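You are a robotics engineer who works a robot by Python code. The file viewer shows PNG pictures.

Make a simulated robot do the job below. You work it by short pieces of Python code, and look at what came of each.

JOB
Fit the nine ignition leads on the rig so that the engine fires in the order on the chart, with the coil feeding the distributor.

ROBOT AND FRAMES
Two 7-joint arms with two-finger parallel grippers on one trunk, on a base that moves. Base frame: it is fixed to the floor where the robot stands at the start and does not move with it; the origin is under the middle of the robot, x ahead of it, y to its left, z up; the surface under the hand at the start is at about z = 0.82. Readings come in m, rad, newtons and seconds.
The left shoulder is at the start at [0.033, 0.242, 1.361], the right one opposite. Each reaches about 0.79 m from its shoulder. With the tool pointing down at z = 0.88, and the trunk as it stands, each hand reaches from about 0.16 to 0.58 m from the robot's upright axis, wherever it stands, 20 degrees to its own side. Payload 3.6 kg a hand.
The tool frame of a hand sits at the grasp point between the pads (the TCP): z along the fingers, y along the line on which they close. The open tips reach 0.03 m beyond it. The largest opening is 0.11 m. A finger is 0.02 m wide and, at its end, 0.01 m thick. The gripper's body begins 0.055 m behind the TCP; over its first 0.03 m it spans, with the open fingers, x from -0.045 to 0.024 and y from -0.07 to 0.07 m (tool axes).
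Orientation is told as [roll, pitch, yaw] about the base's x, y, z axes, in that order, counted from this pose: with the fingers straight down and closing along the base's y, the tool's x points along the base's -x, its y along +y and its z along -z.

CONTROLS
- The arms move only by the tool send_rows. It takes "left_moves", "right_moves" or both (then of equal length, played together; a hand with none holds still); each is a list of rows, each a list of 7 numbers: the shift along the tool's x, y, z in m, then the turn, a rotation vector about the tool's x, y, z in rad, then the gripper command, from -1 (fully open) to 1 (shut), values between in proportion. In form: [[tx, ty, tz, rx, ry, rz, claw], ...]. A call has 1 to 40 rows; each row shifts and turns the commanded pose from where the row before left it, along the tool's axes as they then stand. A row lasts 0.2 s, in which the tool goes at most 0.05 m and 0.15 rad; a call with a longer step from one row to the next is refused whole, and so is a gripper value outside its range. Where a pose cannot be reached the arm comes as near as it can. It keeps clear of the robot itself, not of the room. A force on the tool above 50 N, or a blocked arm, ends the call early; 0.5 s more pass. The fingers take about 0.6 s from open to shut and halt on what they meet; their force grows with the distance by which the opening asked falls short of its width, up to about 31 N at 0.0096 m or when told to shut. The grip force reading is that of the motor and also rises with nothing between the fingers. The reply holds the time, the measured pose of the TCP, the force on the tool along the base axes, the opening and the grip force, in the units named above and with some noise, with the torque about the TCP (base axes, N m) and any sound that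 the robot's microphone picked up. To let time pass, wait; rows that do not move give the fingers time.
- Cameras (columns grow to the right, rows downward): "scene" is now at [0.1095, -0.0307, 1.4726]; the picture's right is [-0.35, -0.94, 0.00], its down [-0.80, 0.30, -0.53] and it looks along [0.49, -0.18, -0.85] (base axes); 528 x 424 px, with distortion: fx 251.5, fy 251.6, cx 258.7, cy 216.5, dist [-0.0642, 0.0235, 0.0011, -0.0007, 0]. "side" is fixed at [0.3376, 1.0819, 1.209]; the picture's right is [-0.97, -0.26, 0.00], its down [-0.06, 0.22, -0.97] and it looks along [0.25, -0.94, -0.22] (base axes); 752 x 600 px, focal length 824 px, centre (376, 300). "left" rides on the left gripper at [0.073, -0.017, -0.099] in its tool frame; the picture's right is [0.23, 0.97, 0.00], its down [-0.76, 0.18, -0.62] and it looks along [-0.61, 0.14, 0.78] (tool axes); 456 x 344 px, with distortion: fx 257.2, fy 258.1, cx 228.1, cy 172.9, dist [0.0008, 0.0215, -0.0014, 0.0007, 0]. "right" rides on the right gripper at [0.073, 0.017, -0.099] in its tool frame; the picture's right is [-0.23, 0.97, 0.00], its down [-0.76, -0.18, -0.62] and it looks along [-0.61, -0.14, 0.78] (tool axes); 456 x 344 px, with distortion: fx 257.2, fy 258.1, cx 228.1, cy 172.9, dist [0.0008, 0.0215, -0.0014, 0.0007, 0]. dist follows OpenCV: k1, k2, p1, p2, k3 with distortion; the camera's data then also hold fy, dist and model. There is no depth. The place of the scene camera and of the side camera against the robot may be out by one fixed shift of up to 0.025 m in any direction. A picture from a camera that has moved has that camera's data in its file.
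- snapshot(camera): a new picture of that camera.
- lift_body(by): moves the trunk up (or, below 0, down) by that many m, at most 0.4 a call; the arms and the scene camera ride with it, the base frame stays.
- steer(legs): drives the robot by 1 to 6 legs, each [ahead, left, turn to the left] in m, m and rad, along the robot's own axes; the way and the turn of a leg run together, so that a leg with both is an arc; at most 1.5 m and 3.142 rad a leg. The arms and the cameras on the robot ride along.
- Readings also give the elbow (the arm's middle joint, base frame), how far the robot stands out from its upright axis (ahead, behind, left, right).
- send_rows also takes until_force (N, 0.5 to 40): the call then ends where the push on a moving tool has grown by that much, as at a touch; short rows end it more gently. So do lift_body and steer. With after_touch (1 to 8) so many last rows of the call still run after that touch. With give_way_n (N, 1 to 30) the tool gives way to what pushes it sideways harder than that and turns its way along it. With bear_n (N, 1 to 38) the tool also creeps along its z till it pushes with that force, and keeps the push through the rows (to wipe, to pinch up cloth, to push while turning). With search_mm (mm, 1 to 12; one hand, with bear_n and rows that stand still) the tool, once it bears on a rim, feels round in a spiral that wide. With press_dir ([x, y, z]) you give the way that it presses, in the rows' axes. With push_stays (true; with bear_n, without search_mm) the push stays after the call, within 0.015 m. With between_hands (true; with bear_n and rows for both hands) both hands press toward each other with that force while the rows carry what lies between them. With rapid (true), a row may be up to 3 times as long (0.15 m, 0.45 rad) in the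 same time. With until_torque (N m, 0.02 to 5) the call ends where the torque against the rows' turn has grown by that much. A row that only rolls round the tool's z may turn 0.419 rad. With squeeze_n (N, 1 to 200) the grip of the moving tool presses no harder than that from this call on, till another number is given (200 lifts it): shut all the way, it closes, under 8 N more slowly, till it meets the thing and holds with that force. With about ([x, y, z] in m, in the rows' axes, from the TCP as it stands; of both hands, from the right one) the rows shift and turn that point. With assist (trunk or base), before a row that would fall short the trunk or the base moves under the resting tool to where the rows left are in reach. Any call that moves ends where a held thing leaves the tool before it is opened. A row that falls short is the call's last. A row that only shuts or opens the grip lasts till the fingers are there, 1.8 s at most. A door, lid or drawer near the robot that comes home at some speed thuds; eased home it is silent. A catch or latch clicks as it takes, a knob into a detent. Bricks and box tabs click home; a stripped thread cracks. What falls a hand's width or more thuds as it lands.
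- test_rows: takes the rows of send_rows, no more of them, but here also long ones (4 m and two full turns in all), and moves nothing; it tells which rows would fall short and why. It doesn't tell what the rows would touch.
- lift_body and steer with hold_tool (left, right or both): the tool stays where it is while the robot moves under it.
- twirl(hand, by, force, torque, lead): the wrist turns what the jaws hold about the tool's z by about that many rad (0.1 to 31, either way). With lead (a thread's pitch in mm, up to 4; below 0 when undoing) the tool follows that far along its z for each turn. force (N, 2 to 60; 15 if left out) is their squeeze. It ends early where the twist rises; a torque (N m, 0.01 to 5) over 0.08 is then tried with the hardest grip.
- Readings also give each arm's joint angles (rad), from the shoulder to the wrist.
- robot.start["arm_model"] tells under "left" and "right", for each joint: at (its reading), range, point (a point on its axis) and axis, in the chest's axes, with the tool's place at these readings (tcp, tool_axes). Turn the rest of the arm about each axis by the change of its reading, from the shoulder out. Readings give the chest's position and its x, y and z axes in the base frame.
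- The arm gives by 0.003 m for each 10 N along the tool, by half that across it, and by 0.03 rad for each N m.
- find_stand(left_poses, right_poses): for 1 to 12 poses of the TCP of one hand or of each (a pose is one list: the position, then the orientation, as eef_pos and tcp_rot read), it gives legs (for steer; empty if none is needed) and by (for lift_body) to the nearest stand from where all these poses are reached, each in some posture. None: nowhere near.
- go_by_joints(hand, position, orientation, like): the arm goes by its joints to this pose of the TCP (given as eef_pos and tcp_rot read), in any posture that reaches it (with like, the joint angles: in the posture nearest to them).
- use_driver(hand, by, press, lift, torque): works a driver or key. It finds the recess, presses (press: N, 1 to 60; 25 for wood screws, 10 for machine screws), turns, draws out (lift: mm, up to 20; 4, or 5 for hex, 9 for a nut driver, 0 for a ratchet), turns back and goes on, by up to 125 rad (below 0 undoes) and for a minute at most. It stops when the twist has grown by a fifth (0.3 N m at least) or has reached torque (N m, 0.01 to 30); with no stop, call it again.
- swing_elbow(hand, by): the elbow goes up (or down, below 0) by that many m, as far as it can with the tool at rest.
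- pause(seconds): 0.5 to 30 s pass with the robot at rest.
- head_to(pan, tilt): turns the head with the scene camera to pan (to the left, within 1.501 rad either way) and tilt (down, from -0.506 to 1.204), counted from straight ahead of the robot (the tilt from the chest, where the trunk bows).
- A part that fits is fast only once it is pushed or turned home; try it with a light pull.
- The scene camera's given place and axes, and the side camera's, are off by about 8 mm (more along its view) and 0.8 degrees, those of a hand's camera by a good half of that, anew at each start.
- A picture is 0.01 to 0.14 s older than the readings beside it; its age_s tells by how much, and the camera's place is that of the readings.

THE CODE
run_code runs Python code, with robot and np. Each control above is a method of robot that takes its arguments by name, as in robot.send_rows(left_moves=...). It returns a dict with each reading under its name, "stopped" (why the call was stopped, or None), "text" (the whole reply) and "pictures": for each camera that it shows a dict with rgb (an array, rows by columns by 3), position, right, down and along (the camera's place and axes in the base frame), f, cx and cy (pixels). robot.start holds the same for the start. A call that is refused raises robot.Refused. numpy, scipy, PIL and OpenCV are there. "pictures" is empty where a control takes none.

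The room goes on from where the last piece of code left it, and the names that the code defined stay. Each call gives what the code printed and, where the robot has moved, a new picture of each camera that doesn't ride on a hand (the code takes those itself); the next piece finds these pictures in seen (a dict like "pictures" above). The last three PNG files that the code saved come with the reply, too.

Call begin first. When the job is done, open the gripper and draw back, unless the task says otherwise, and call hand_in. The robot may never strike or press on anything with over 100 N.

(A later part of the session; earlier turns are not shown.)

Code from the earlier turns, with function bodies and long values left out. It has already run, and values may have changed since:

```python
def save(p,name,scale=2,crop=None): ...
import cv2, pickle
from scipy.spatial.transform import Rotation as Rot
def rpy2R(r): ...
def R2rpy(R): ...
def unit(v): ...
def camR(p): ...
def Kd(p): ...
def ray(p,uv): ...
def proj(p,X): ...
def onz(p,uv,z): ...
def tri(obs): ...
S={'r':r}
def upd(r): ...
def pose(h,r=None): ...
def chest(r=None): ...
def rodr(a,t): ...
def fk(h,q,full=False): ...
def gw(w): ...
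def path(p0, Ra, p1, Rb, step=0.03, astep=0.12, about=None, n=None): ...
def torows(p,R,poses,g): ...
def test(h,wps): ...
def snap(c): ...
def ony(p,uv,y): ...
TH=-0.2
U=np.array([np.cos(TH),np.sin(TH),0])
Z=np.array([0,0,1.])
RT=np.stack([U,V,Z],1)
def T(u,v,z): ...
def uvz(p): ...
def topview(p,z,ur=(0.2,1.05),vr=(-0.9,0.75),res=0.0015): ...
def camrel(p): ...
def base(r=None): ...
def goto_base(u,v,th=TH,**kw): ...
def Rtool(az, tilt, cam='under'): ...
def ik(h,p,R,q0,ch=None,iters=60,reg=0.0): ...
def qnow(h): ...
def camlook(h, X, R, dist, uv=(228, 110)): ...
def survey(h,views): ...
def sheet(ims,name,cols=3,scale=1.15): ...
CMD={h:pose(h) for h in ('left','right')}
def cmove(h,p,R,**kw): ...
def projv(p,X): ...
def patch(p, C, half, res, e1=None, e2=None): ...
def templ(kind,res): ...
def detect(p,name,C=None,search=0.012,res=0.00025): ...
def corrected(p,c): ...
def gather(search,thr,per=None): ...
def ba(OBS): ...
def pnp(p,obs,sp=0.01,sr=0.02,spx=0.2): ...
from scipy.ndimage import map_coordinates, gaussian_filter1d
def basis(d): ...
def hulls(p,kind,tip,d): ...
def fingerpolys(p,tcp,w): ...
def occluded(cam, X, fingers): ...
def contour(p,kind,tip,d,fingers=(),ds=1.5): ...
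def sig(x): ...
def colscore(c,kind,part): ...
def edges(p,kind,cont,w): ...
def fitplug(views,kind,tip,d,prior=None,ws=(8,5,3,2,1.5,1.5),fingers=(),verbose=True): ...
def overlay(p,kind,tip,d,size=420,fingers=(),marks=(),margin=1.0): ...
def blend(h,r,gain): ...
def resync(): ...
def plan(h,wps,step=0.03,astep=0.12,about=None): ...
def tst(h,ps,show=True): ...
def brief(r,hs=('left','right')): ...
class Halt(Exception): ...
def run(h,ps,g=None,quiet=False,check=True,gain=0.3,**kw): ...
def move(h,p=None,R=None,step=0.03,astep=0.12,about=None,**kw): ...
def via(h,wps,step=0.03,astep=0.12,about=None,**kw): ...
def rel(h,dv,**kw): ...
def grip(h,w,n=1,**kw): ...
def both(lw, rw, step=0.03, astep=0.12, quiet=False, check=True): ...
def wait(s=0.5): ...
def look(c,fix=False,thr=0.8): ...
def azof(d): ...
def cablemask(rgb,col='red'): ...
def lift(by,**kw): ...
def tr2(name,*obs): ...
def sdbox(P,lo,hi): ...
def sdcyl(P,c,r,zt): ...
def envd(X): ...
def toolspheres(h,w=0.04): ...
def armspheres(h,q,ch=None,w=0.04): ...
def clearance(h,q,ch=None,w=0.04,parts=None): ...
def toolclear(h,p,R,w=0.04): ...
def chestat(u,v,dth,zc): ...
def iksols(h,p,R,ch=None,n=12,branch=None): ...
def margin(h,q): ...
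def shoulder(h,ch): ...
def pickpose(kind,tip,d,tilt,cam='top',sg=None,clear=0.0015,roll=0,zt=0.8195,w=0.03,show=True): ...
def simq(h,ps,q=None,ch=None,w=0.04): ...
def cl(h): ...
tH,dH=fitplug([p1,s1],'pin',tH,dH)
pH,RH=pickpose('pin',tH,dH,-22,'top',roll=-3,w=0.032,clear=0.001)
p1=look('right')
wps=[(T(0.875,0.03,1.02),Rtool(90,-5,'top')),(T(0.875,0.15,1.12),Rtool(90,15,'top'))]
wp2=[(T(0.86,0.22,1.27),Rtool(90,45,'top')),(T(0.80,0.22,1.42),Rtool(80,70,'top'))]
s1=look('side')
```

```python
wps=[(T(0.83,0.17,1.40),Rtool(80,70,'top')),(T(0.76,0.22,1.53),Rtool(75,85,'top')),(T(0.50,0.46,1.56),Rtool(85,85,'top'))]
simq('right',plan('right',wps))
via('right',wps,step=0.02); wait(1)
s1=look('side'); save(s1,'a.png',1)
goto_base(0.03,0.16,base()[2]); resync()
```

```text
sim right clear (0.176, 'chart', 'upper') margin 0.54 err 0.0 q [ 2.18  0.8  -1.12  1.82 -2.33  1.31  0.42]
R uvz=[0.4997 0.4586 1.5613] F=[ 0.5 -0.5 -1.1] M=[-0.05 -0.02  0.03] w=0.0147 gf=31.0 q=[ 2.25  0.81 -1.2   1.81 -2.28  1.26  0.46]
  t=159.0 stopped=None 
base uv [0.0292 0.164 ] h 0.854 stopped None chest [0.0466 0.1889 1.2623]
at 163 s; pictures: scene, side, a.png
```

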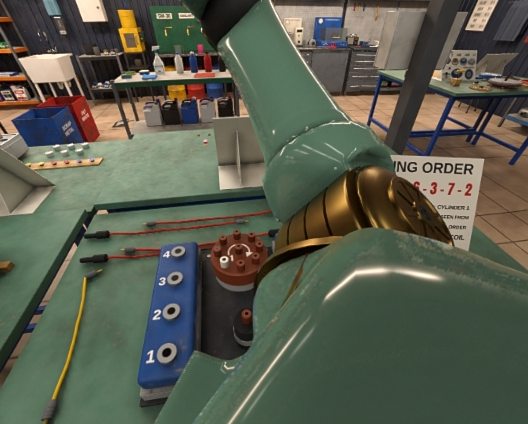

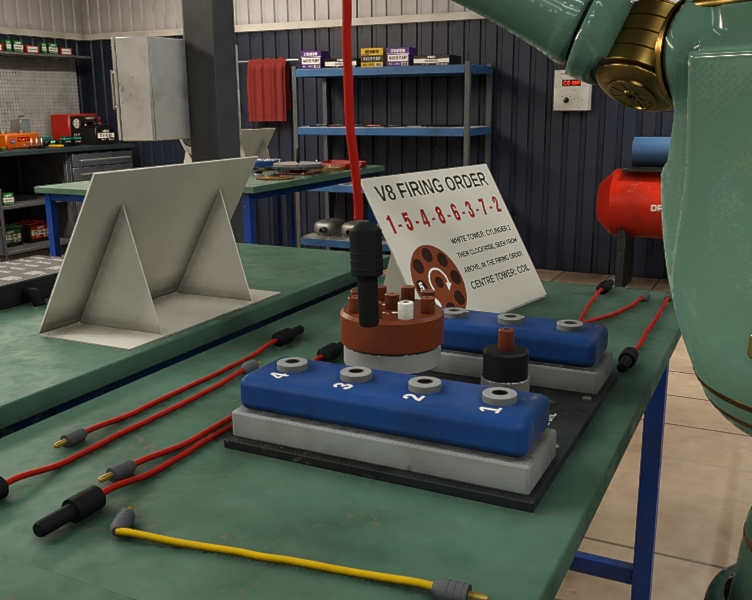

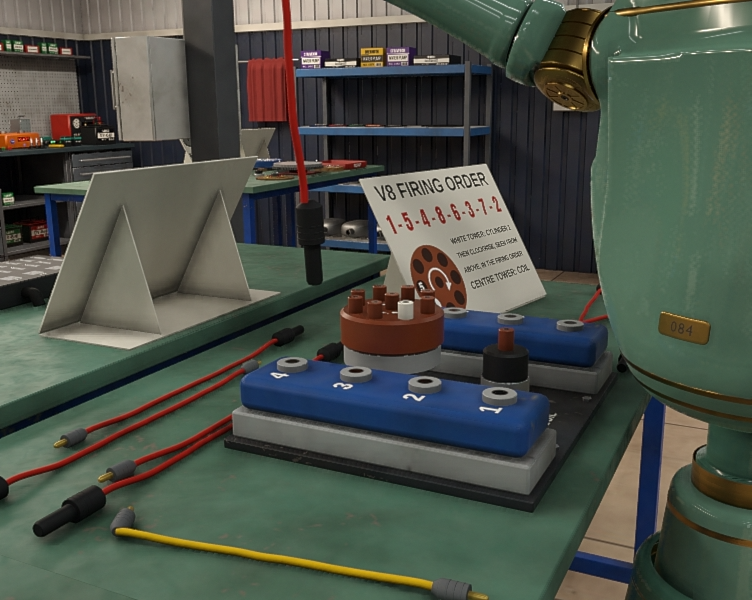

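```python
goto_base(0.03,0.16,TH); resync(); brief(S['r'])
upd(robot.head_to(pan=0,tilt=0.75))
move('right',T(0.50,0.20,1.57),Rtool(50,85,'top'),step=0.02); wait(3)
s1=look('side'); c1=look('scene',True); save(c1,'a.png',2)
```

```text
base uv [0.0279 0.1581] h -0.205 stopped None chest [0.0622 0.1585 1.2625]
L uvz=[0.4033 0.4421 1.1183] F=[-0.5  0.5 -0.7] M=[-0.03  0.    0.03] w=0.0395 gf=0.1 q=[ 1.86  1.28 -1.62  2.3   2.18 -1.79  1.05]
R uvz=[ 0.5238 -0.0014  1.5603] F=[-0.6  0.4 -0.8] M=[0.02 0.   0.  ] w=0.0147 gf=30.5 q=[ 2.25  0.81 -1.2   1.82 -2.28  1.26  0.46]
  t=169.9 stopped=None 
R uvz=[0.5012 0.1999 1.5688] F=[ 0.   0.4 -1.6] M=[-0.02  0.03 -0.01] w=0.0147 gf=30.9 q=[ 2.15  0.37 -1.09  1.59 -2.13  1.05  0.4 ]
  t=175.1 stopped=None 
scene fix ['t1', 'coil', 'w1', 'w5', 'w2', 'w6', 'w3', 'w7', 'w4', 'w8'] [-0.1 -0.9 -0.8] maxerr 0.05
at 179 s; pictures: scene, side, a.png
```

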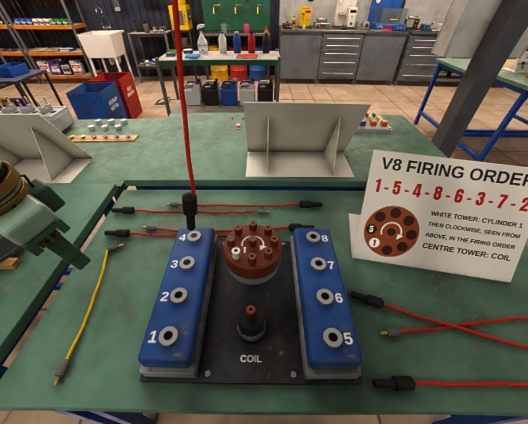

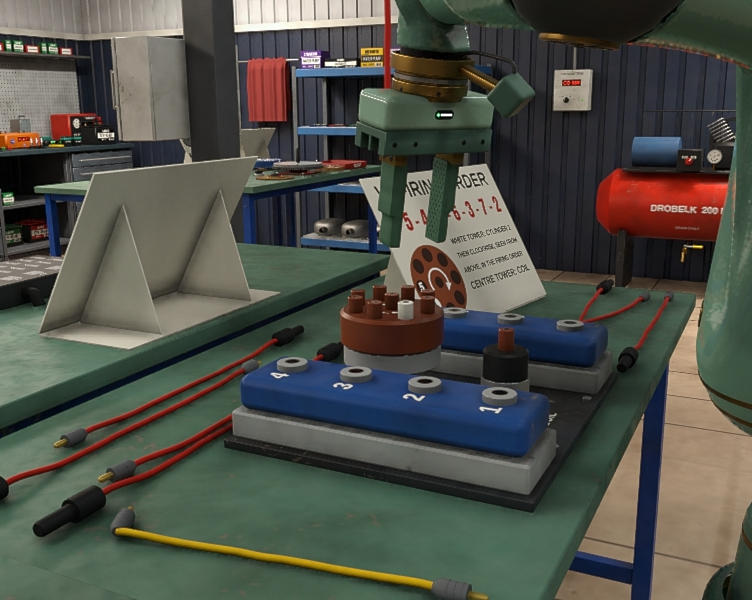

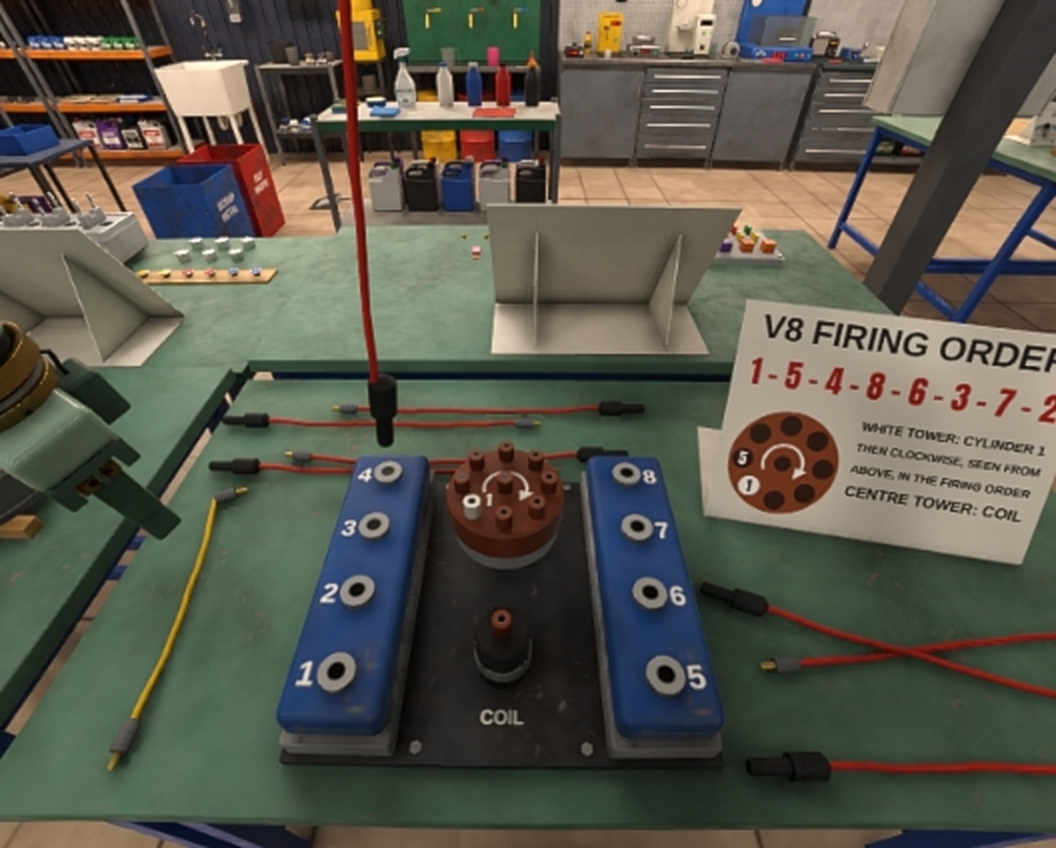

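```python
def onu(p,uv,u):
    o,d=ray(p,uv); return o+d*(u-o@U)/(d@U)
def classmaps(p,kind,col):
    key=('cm',kind,col)
    if key not in p:
        c=cv2.GaussianBlur(p['rgb'].astype('f4'),(0,0),0.6); R,Gc,B=c[...,0],c[...,1],c[...,2]; m=c.mean(-1)+8
        cab=sig(((R-Gc)/m-0.9)/0.12)*sig((0.3-(Gc-B)/m)/0.08) if col=='red' else sig(((Gc-B)/m-0.6)/0.1)*sig(((R-Gc)/m)/0.05)
        p[key]=[colscore(c,kind,0),colscore(c,kind,1),cab]
    return p[key]
def coarse(views,kind,tip,d,half=(0.03,0.03,0.03),step=0.003,col='red',axes=None):
    axes=RT if axes is None else axes
    g=np.stack(np.meshgrid(*[np.arange(-h,h+1e-9,step) if h>0 else np.zeros(1) for h in half],indexing='ij'),-1).reshape(-1,3)@axes.T+tip
    tot=np.zeros(len(g))
    for p in views:
        M=classmaps(p,kind,col); n=unit(np.cross(d,tip-p['position']))
        if kind=='pin': S_=[(0.004,0,0,1),(0.009,0,0,1),(0.013,0,0,1),(-0.006,0,0,-.7),(0.02,0.004,1,.5),(0.02,-.004,1,.5),(0.036,.004,1,.5),(0.036,-.004,1,.5),(0.028,0,1,.5),(0.028,.013,1,-.3),(0.028,-.013,1,-.3),(0.051,0,2,1),(0.058,0,2,.7),(0.04,0,2,-1)]
        else: S_=[(0.004,0,0,.6),(0.015,0.004,0,.4),(0.015,-.004,0,.4),(0.03,0,0,.5),(-0.007,0,0,-.6),(0.02,.013,0,-.4),(0.02,-.013,0,-.4),(0.045,0.008,1,.5),(0.045,-.008,1,.5),(0.07,.008,1,.5),(0.07,-.008,1,.5),(0.057,.018,1,-.4),(0.057,-.018,1,-.4),(0.085,0,2,1),(0.092,0,2,.7),(0.074,0,2,-1)]
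        for s,r,k,wg in S_:
            uv=projv(p,g-d*s+n*r); tot+=wg*map_coordinates(M[k],[uv[:,1],uv[:,0]],order=1,cval=0)
    i=tot.argmax(); print('coarse score',round(tot[i]/len(views),2),'shift',uvz(g[i]-tip)); return g[i]
def locate(views,kind,tip,d,half=(0.03,0.03,0.03),col='red',prior=None,fingers=(),name='b.png',ws=(5,3,2,1.5,1.5),step=0.003):
    t0=coarse(views,kind,np.array(tip),unit(d),half,step,col) if half else tip
    t,dd=fitplug(views,kind,t0,d,prior,ws,fingers); print(kind,'tip',uvz(t),'dir',uvz(dd))
    if name: sheet([overlay(q,kind,t,dd,380,fingers) for q in views],name,len(views),1)
    return t,dd
GP={'pin':(np.array([0,0,0.0235]),0.0298),'boot':(np.array([0,0,0.020]),0.058)}
def airpose(kind,tip,d,az,tilt=35):
    R=Rtool(az,tilt); ax=np.cross(-Z,d); R=Rot.from_rotvec(ax/max(np.linalg.norm(ax),1e-9)*np.arccos(np.clip(-d[2],-1,1))).as_matrix()@R
    g,s=GP[kind]; return tip-d*s-R@g,R
tb=onu(c1,(193,222),0.515); print(uvz(tb))
pa,Ra=airpose('boot',tb,-Z,-25)
fw=unit([Ra[0,2],Ra[1,2],0])
grip('left',0.06,quiet=True)
move('left',pa-fw*0.09+Z*0.0,Ra); wait(0.5)
vs=[look('left'),look('side'),look('scene',True)]
tb,db=locate(vs,'boot',tb,-Z,(0.05,0.04,0.04),step=0.004)
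save(vs[0],'a.png',2)
```

```text
[0.515  0.2779 1.0602]
L uvz=[0.4241 0.32   1.1337] F=[-0.   0.1 -0.7] M=[-0.04 -0.02  0.  ] w=0.0599 gf=0.0 q=[ 1.78  1.03 -1.56  2.5   1.61 -1.55  1.57]
  t=185.3 stopped=None 
scene fix ['t1', 'coil', 'w1', 'w5', 'w2', 'w6', 'w3', 'w7', 'w4', 'w8'] [ 0.  -0.8 -0.8] maxerr 0.06
coarse score 2.29 shift [ 0.006 -0.012 -0.004]
fit boot ['left: n=6/137 mad=0.78', 'side: n=104/114 mad=0.24', 'scene: n=36/57 mad=0.41']
boot tip [0.5232 0.2707 1.0577] dir [ 0.0036  0.1059 -0.9944]
at 187 s; pictures: scene, side, b.png, a.png
```

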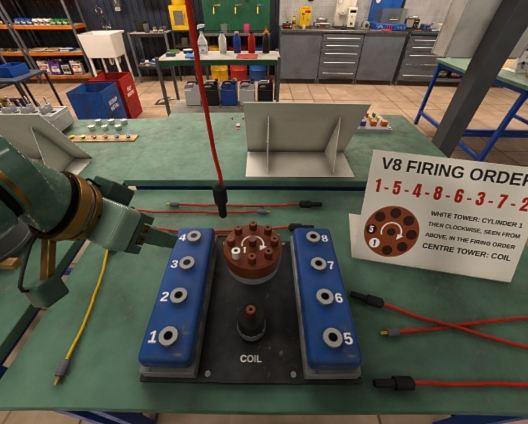

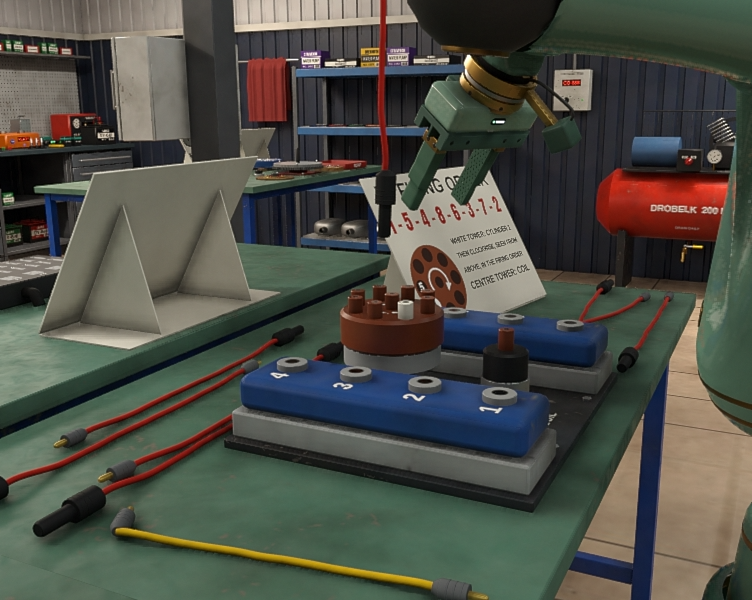

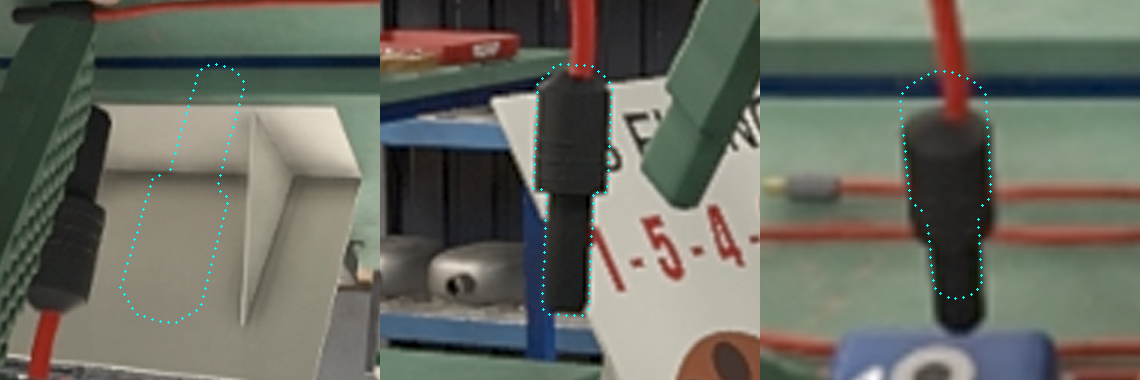

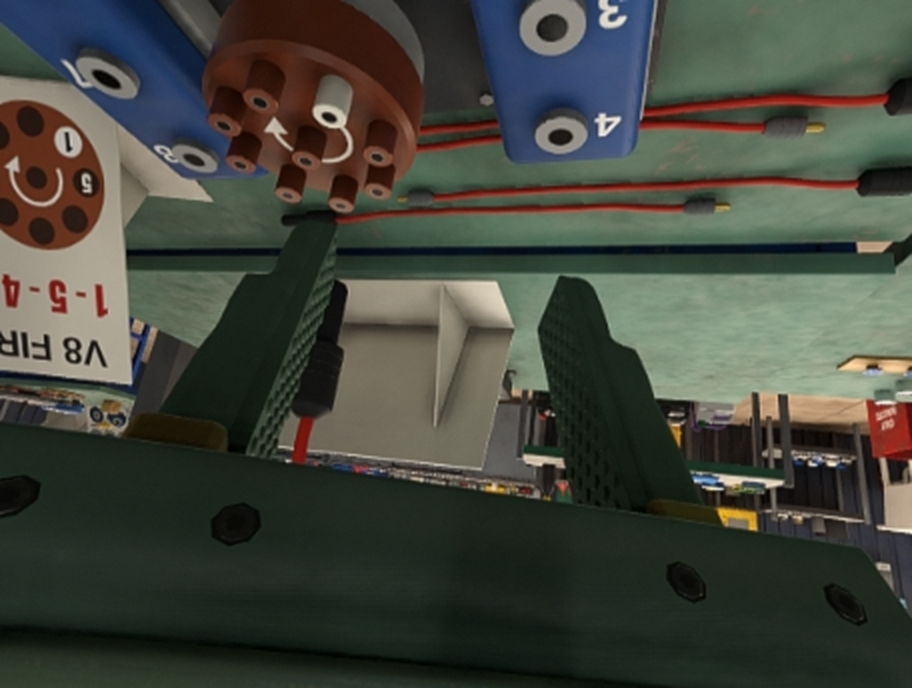

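```python
def track(cam,kind,tip,n=5,half=(0,0.06,0.012)):
    o=[]
    for i in range(n):
        q=look(cam); import io,contextlib
        with contextlib.redirect_stdout(io.StringIO()): t=coarse([q],kind,tip,-Z,half,0.001 if half[1]<0.03 else 0.002)
        o.append(uvz(t))
    return np.array(o)
import time
for w in (0.5,10,15):
    t0=time.time(); wait(w); o=track('scene','boot',T(0.523,0.24,1.055)); print(S['r']['time_s'],o[:,1],o[:,2].mean(),round(time.time()-t0,1))
```

```text
191.4 [0.238 0.246 0.22  0.254 0.222] 1.0582 13.8
204.2 [0.234 0.234 0.234 0.234 0.234] 1.059 15.4
219.2 [0.234 0.234 0.234 0.234 0.234] 1.059 17.6
at 219 s; pictures: scene, side
```

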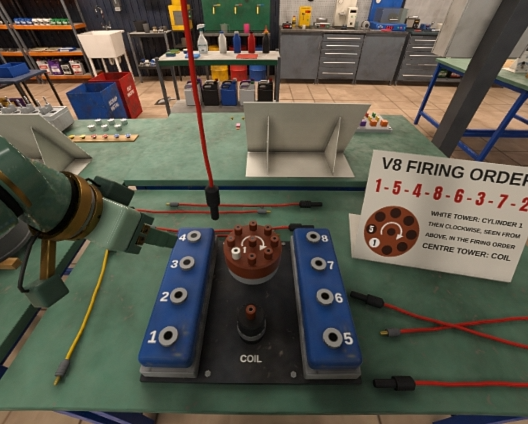

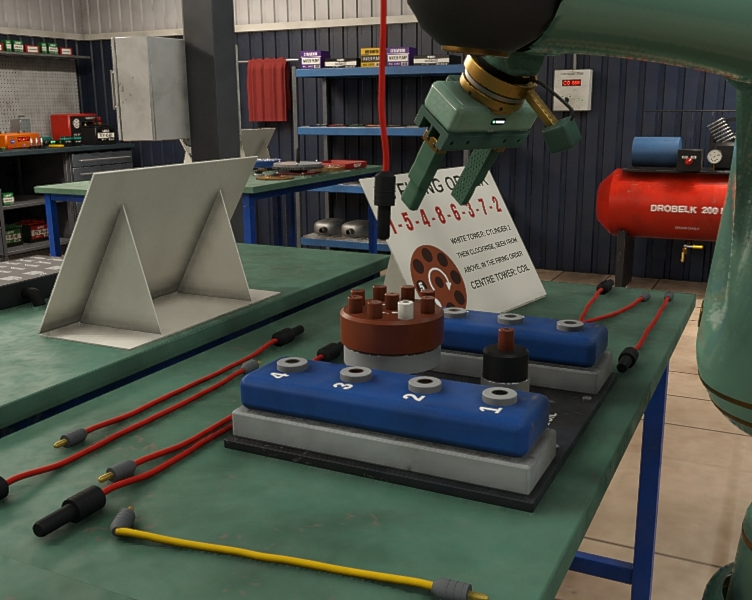

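```python
vs=[look('side'),look('scene',True)]
tb,db=locate(vs,'boot',T(0.527,0.234,1.058),-Z,(0.02,0.02,0.012),name=None)
pa,Ra=airpose('boot',tb,db,-25); fw=unit([Ra[0,2],Ra[1,2],0])
move('left',pa-fw*0.05,Ra); wait(0.5)
vs=[look('left',True),look('side'),look('scene',True)]
tb,db=locate(vs,'boot',tb,db,None)
```

```text
scene fix ['t1', 'coil', 'w1', 'w5', 'w2', 'w6', 'w3', 'w7', 'w4', 'w8'] [-0.1 -0.8 -0.8] maxerr 0.05
coarse score 4.75 shift [ 0.007  0.001 -0.006]
fit boot ['side: n=104/109 mad=0.20', 'scene: n=50/56 mad=0.15']
boot tip [0.5342 0.239  1.0534] dir [ 0.0278  0.0292 -0.9992]
L uvz=[0.4758 0.2596 1.1291] F=[-1.   0.4  0.4] M=[-0.04 -0.02  0.02] w=0.0599 gf=0.1 q=[ 1.75  0.74 -1.59  2.28  1.54 -1.58  1.63]
  t=220.3 stopped=None 
left fix ['t1', 't5', 't4', 't8', 't3', 't7', 'tc', 'w4', 'w8'] [-0.5  0.1 -0.6] maxerr 0.11
scene fix ['t1', 'coil', 'w1', 'w5', 'w2', 'w6', 'w3', 'w7', 'w4', 'w8'] [-0.  -0.8 -0.8] maxerr 0.06
fit boot ['left: n=159/170 mad=0.37', 'side: n=85/109 mad=0.26', 'scene: n=40/56 mad=0.25']
boot tip [0.5336 0.2394 1.0533] dir [ 0.025   0.0332 -0.9991]
at 221 s; pictures: scene, side, b.png
```

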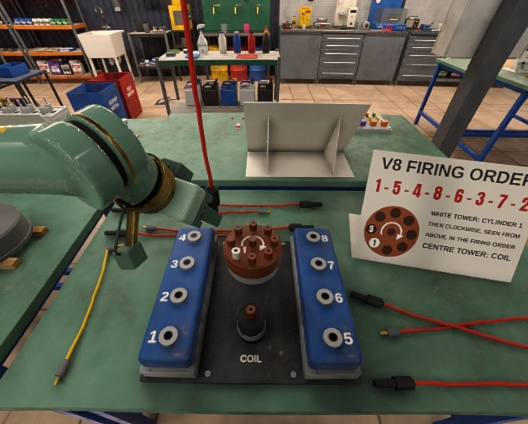

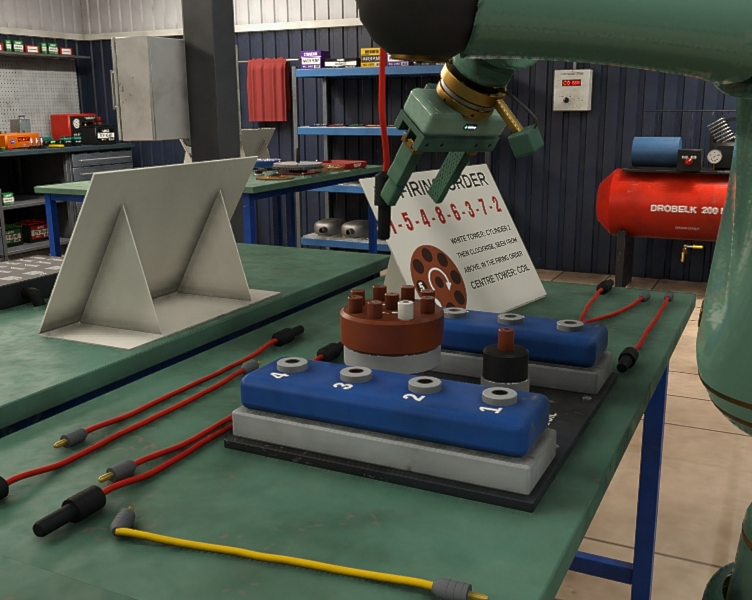

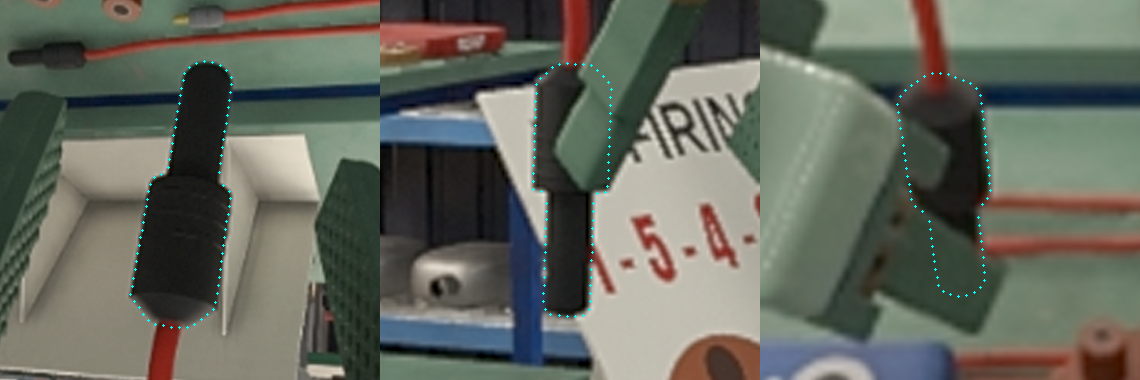

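```python
pa,Ra=airpose('boot',tb,db,-25)
move('left',pa,Ra,step=0.012,quiet=True)
grip('left',0.034,2,quiet=True); grip('left',0); wait(0.5)
vs=[look('left',True),look('side')]
def fing(v,kind): return [(*v['tcp'],{'pin':0.015,'boot':0.023}[kind])]
tb,db=locate(vs,'boot',tb,db,None,fingers=fing(vs[0],'boot'))
HELD={}
def sethold(h,kind,t,d,tcp):
    HELD[h]=(kind,(t-tcp[0])@tcp[1],d@tcp[1]); print('in hand',h,HELD[h],'angle',np.degrees(np.arctan2(HELD[h][2][0],HELD[h][2][2])).round(1))
sethold('left','boot',tb,db,vs[0]['tcp'])
```

```text
L uvz=[0.5214 0.24   1.1274] F=[0.2 0.5 0.3] M=[ 0.    0.   -0.02] w=0.0231 gf=30.9 q=[ 1.75  0.65 -1.6   2.08  1.52 -1.5   1.52]
  t=223.6 stopped=None 
left fix ['t4', 't8', 't6', 't3', 'w8'] [ 0.1 -0.7 -2.4] maxerr 0.08
fit boot ['left: n=175/188 mad=0.47', 'side: n=73/78 mad=0.19']
boot tip [0.5337 0.2378 1.0528] dir [ 0.053   0.0049 -0.9986]
in hand left ('boot', array([ 0.0326, -0.0001,  0.0693]), array([ 0.5456, -0.0129,  0.838 ])) angle 33.1
at 224 s; pictures: scene, side, b.png
```

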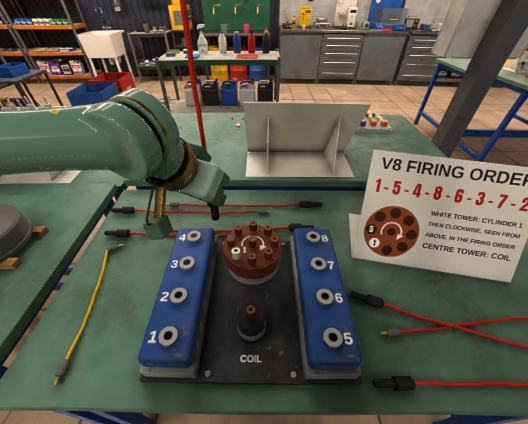

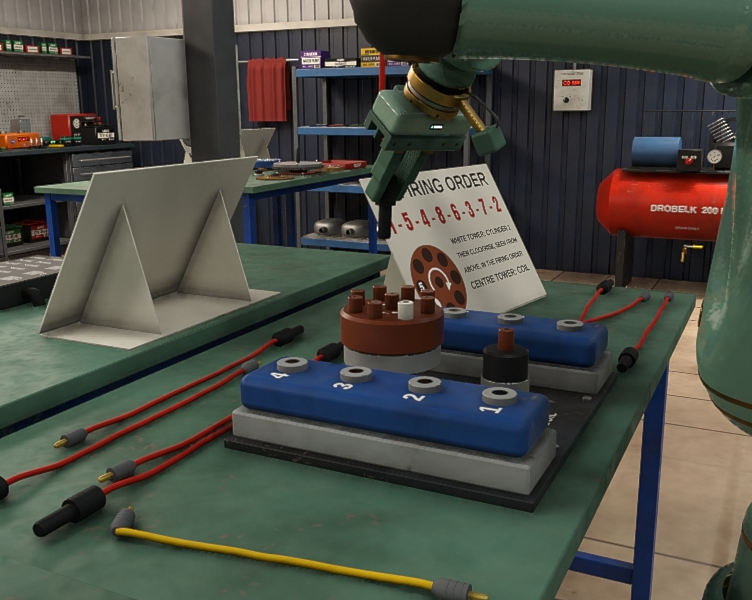

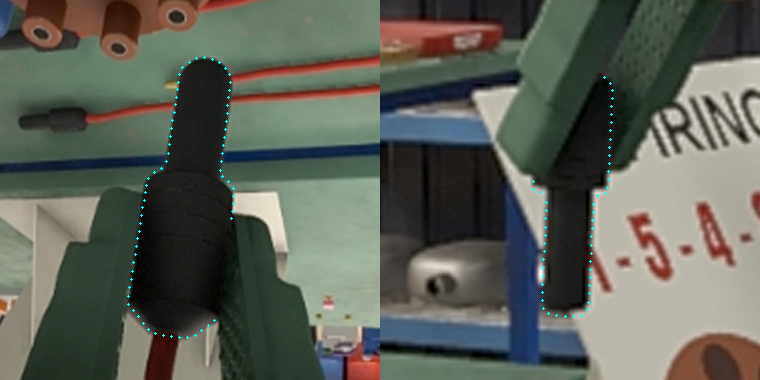

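```python
def Rr(az,tilt,roll): return Rtool(az,tilt)@Rot.from_euler('z',np.radians(roll)).as_matrix()
lw=[(T(0.52,0.30,1.20),Rr(-15,60,25)),(T(0.54,0.29,1.38),Rr(-15,80,105)),(T(0.58,0.18,1.55),Rr(-20,90,180))]
rw=[(T(0.53,0.05,1.42),Rr(20,85,205)),(T(0.53,0.01,1.28),Rr(15,80,245)),(T(0.53,0.03,1.19),Rr(15,75,280))]
simq('left',plan('left',lw)); simq('right',plan('right',rw))
both(lw[:2],rw[:2],step=0.02,astep=0.1); s1=look('side'); c1=look('scene'); save(s1,'a.png',1); save(c1,'b.png',1.3)
```

```text
sim left clear (0.174, 'dist', 'hand') margin 0.16 err 0.0 q [ 2.46  0.43 -1.65  1.62  1.2  -1.08 -1.55]
sim right clear (0.23, 'dist', 'hand') margin 0.03 err 0.0359 q [ 2.11  0.85 -1.95  2.29 -2.83  1.16  2.97]
TEST right hand would fall short: row 18, 19, 20, 21, 22, 23, 24, 25, 26 (row 18: joint 5 at its end (1 is at the shoulder); short by 0.012 m and 0.052 rad; another posture of the arm reaches the last pose; with assist the robot looks for a place from which the rows are in reach)
Traceback (most recent call last):
  File "code40", line 6, in <module>
    both(lw[:2],rw[:2],step=0.02,astep=0.1); s1=look('side'); c1=look('scene'); save(s1,'a.png',1); save(c1,'b.png',1.3)
    ~~~~^^^^^^^^^^^^^^^^^^^^^^^^^^^^^^^^^^^
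  File "code18", line 57, in both
    if 'every row is in reach' not in t['text']: print('TEST',t['text']); raise Halt('not in reach')
                                                                          ^^^^^^^^^^^^^^^^^^^^^^^^^^
Halt: not in reach
at 224 s; pictures: scene, side
```

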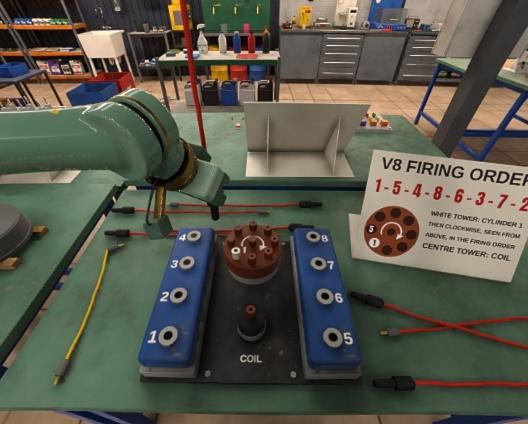

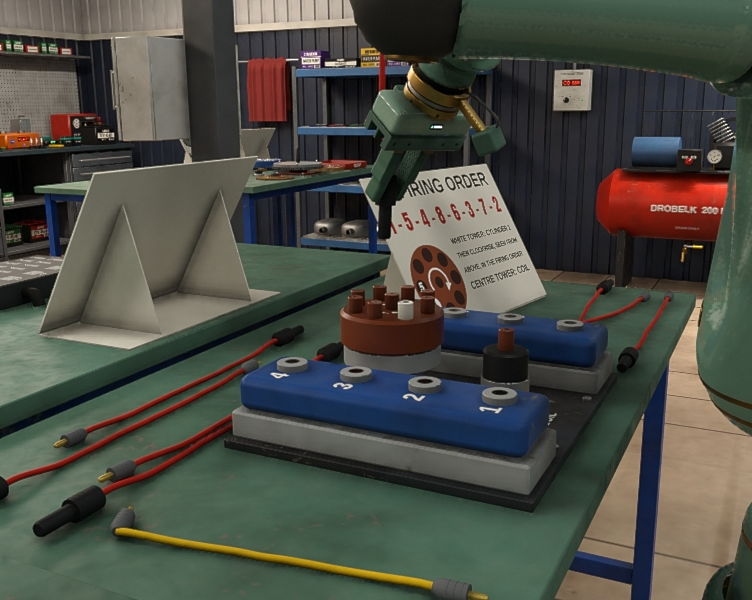

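```python
rw=[(T(0.54,0.04,1.42),Rr(45,70,205)),(T(0.55,0.0,1.27),Rr(45,55,235)),(T(0.55,0.03,1.18),Rr(45,50,260))]
simq('right',plan('right',rw))
both(lw[:2],rw[:2],step=0.02,astep=0.1); s1=look('side'); c1=look('scene'); save(s1,'a.png',1); save(c1,'b.png',1.3)
```

```text
sim right clear (0.216, 'dist', 'hand') margin 0.49 err 0.0 q [ 1.49  0.89 -1.22  2.02 -2.19  1.16  1.46]
L uvz=[0.5388 0.2891 1.3798] F=[ 0.3 -0.4 -1.3] M=[ 0.   -0.02  0.  ] w=0.0231 gf=30.9 q=[ 2.15  0.86 -1.57  2.22  1.12 -1.38 -0.06]
R uvz=[ 0.5502 -0.0019  1.2699] F=[ 0.7 -1.1  0. ] M=[ 0.03 -0.05  0.04] w=0.0147 gf=30.1 q=[ 1.64  0.96 -1.16  1.98 -1.98  1.18  0.92]
  t=230.3 stopped=None
at 230 s; pictures: scene, side, a.png, b.png
```

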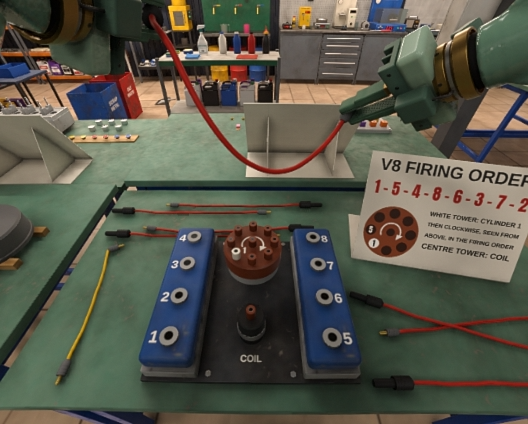

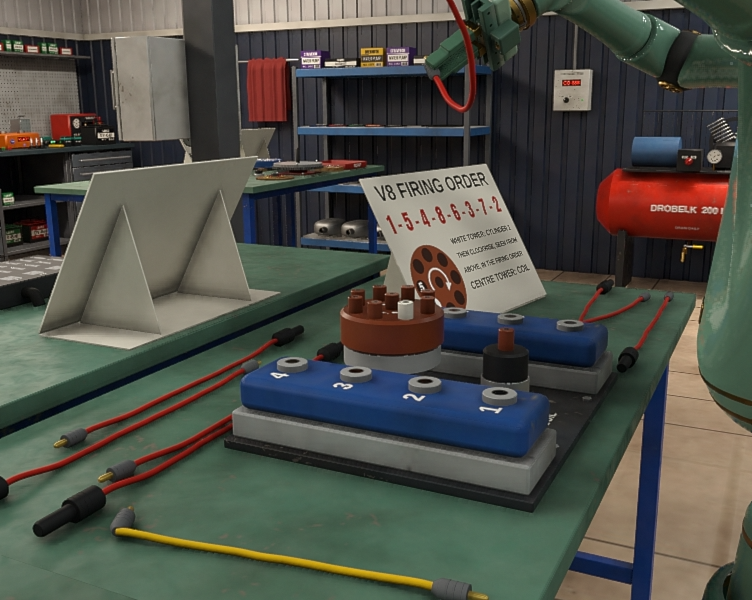

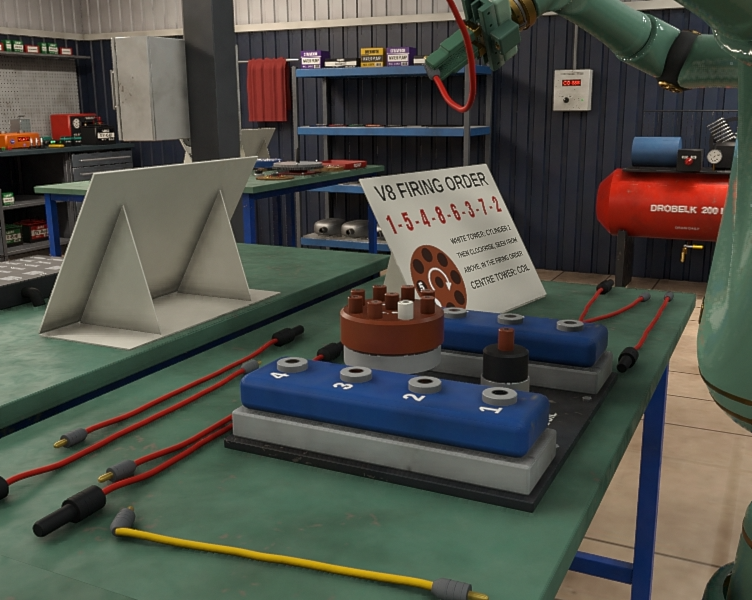

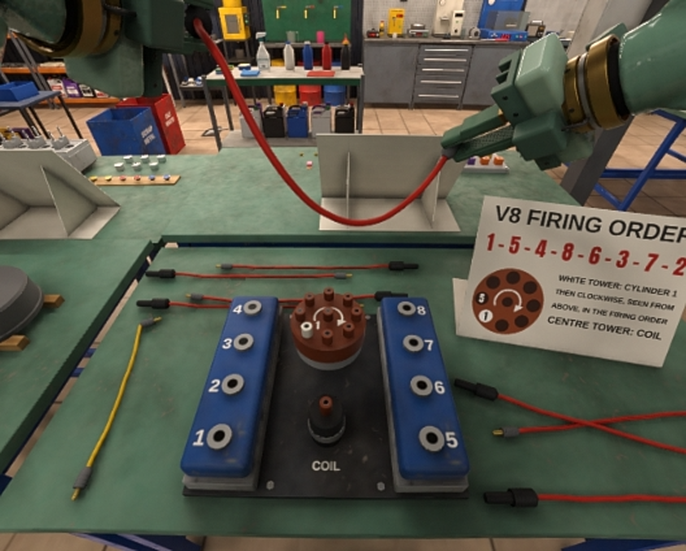

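```python
both([(T(0.58,0.16,1.55),Rr(-20,90,180))],[(T(0.53,0.07,1.16),Rr(45,50,265))],step=0.02,astep=0.1)
c1=look('scene'); save(c1,'a.png',1.3)
grip('right',0.07,3)
rel('right',-CMD['right'][1][:,2]*0.07+T(0.0,-0.05,0),step=0.02)
move('right',T(0.46,-0.12,1.17),Rr(20,30,240))
```

```text
L uvz=[0.581  0.1601 1.5498] F=[ 1.   0.2 -2.9] M=[-0.01 -0.06  0.02] w=0.0231 gf=31.3 q=[ 2.43  0.38 -1.62  1.59  1.18 -1.11 -1.53]
R uvz=[0.5302 0.0698 1.1612] F=[-0.1 -0.1  2. ] M=[ 0.18 -0.   -0.05] w=0.0147 gf=31.1 q=[ 1.43  0.81 -1.23  2.1  -2.38  1.19  1.71]
  t=233.7 stopped=None 
R uvz=[0.5302 0.0694 1.1607] F=[ 0.7 -0.6 -0.2] M=[ 0.01  0.   -0.03] w=0.0701 gf=0.1 q=[ 1.43  0.8  -1.24  2.1  -2.38  1.2   1.71]
  t=235.3 stopped=None 
R uvz=[ 0.4922 -0.0169  1.2029] F=[0.2 0.2 0.3] M=[-0.01 -0.02  0.  ] w=0.0701 gf=0.1 q=[ 1.45  1.11 -1.1   2.24 -2.09  1.2   1.52]
  t=237.4 stopped=None 
R uvz=[ 0.4585 -0.1204  1.1696] F=[ 0.6  0.2 -0.7] M=[-0.03 -0.05  0.01] w=0.0701 gf=0.1 q=[ 1.59  1.27 -1.22  2.28 -2.21  1.65  1.21]
  t=239.1 stopped=None
at 239 s; pictures: scene, side, a.png
```

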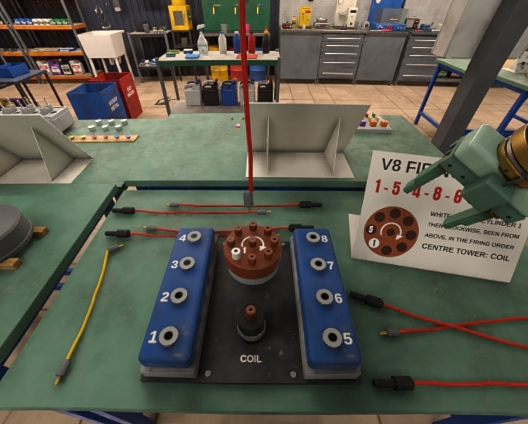

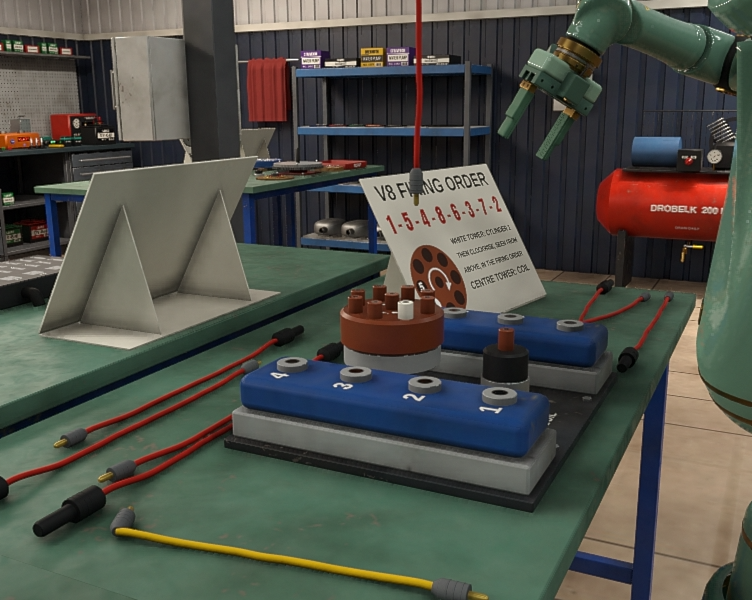

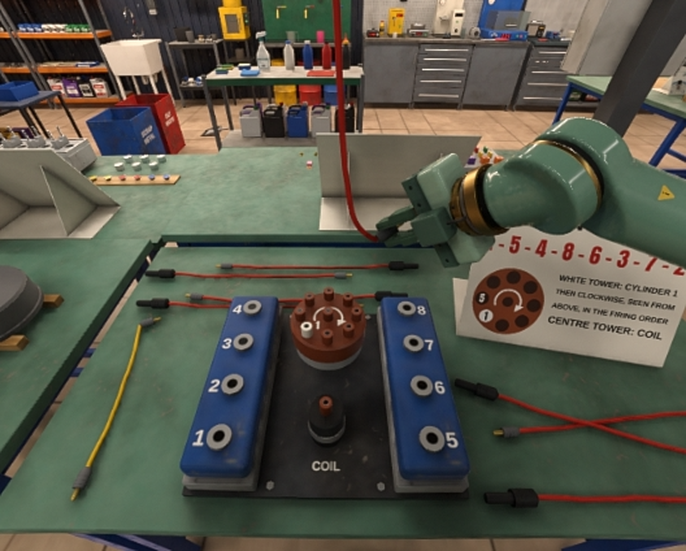

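```python
def byjoints(h,p,R,like):
    r=upd(robot.go_by_joints(hand=h,position=[float(x) for x in p],orientation=[float(x) for x in R2rpy(R)],like=[float(x) for x in like])); CMD[h]=(np.array(p),R); blend(h,r,0.5); brief(r,(h,)); return r
move('right',T(0.44,-0.25,1.27),Rr(20,30,240))
pt,Rt=T(0.47,-0.22,1.25),Rtool(25,35)
q,e1,e2=ik('right',pt,Rt,[1.8,1.0,-1.56,2.3,1.6,-1.55,1.57]); print(q,e1,e2)
byjoints('right',pt,Rt,q)
```

```text
R uvz=[ 0.4391 -0.2505  1.2721] F=[-1.   0.3  0.1] M=[-0.    0.01  0.  ] w=0.0701 gf=0.0 q=[ 1.76  1.48 -1.08  1.99 -2.04  1.94  0.61]
  t=244.9 stopped=None 
[ 1.943   1.4517 -1.3902  2.0101  2.2054 -1.6364  0.648 ] 3.0402672024937578e-05 0.00035550091135728794
R uvz=[ 0.4704 -0.2205  1.2486] F=[ 0.1 -0.5  0.4] M=[ 0.01 -0.04  0.01] w=0.0701 gf=0.1 q=[ 1.71  1.45 -1.16  2.02  2.2  -1.65  0.65]
  t=250.3 stopped=None
at 250 s; pictures: scene, side
```

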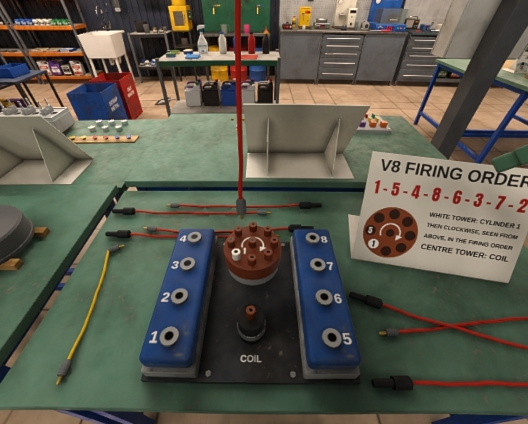

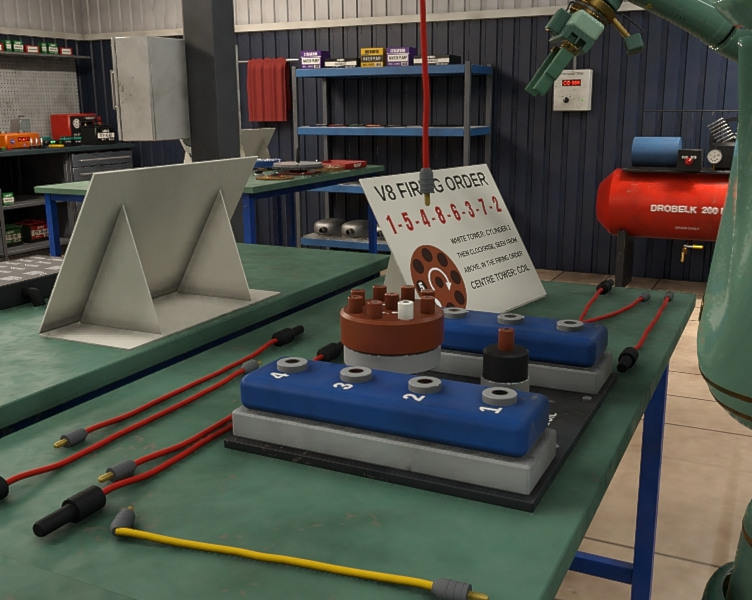

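```python
wait(12)
vs=[look('side'),look('scene',True)]
X,e=tri([(vs[0],(424,203)),(vs[1],(244,215))]); print(uvz(X),e)
tp,dp=locate(vs,'pin',X,-Z,(0.025,0.025,0.02),name='a.png')
pa,Ra=airpose('pin',tp,dp,30); fw=unit([Ra[0,2],Ra[1,2],0])
grip('right',0.05,quiet=True)
via('right',[(pa-fw*0.05+T(0,-0.08,0.02),Ra),(pa-fw*0.045,Ra)]); wait(0.5)
vs=[look('right',True),look('side')]
tp,dp=locate(vs,'pin',tp,dp,None)
```

```text
scene fix ['t1', 'w1', 'w5', 'w2', 'w6', 'w3', 'w7', 'w4', 'w8'] [ 0.2 -0.6 -0.8] maxerr 0.05
[0.5071 0.1788 1.0906] [0.3, 0.3]
coarse score 6.14 shift [-0.007  0.005 -0.002]
fit pin ['side: n=66/66 mad=0.24', 'scene: n=33/38 mad=0.22']
pin tip [0.5003 0.1831 1.0883] dir [-0.0509 -0.0004 -0.9987]
R uvz=[0.4541 0.153  1.1382] F=[ 0.2 -0.6 -0.4] M=[ 0.   -0.01  0.01] w=0.0502 gf=0.1 q=[ 1.67  0.43 -1.47  2.13  1.65 -1.7   1.73]
  t=266.1 stopped=None 
right fix ['t1', 't5', 't4', 't8', 't6', 't3', 't7', 't2', 'tc', 'w3', 'w4', 'w8'] [ 1.8 -0.   0.5] maxerr 0.15
fit pin ['right: n=99/104 mad=0.39', 'side: n=66/66 mad=0.18']
pin tip [0.4981 0.1841 1.0883] dir [-0.0602  0.0146 -0.9981]
at 267 s; pictures: scene, side, a.png, b.png
```

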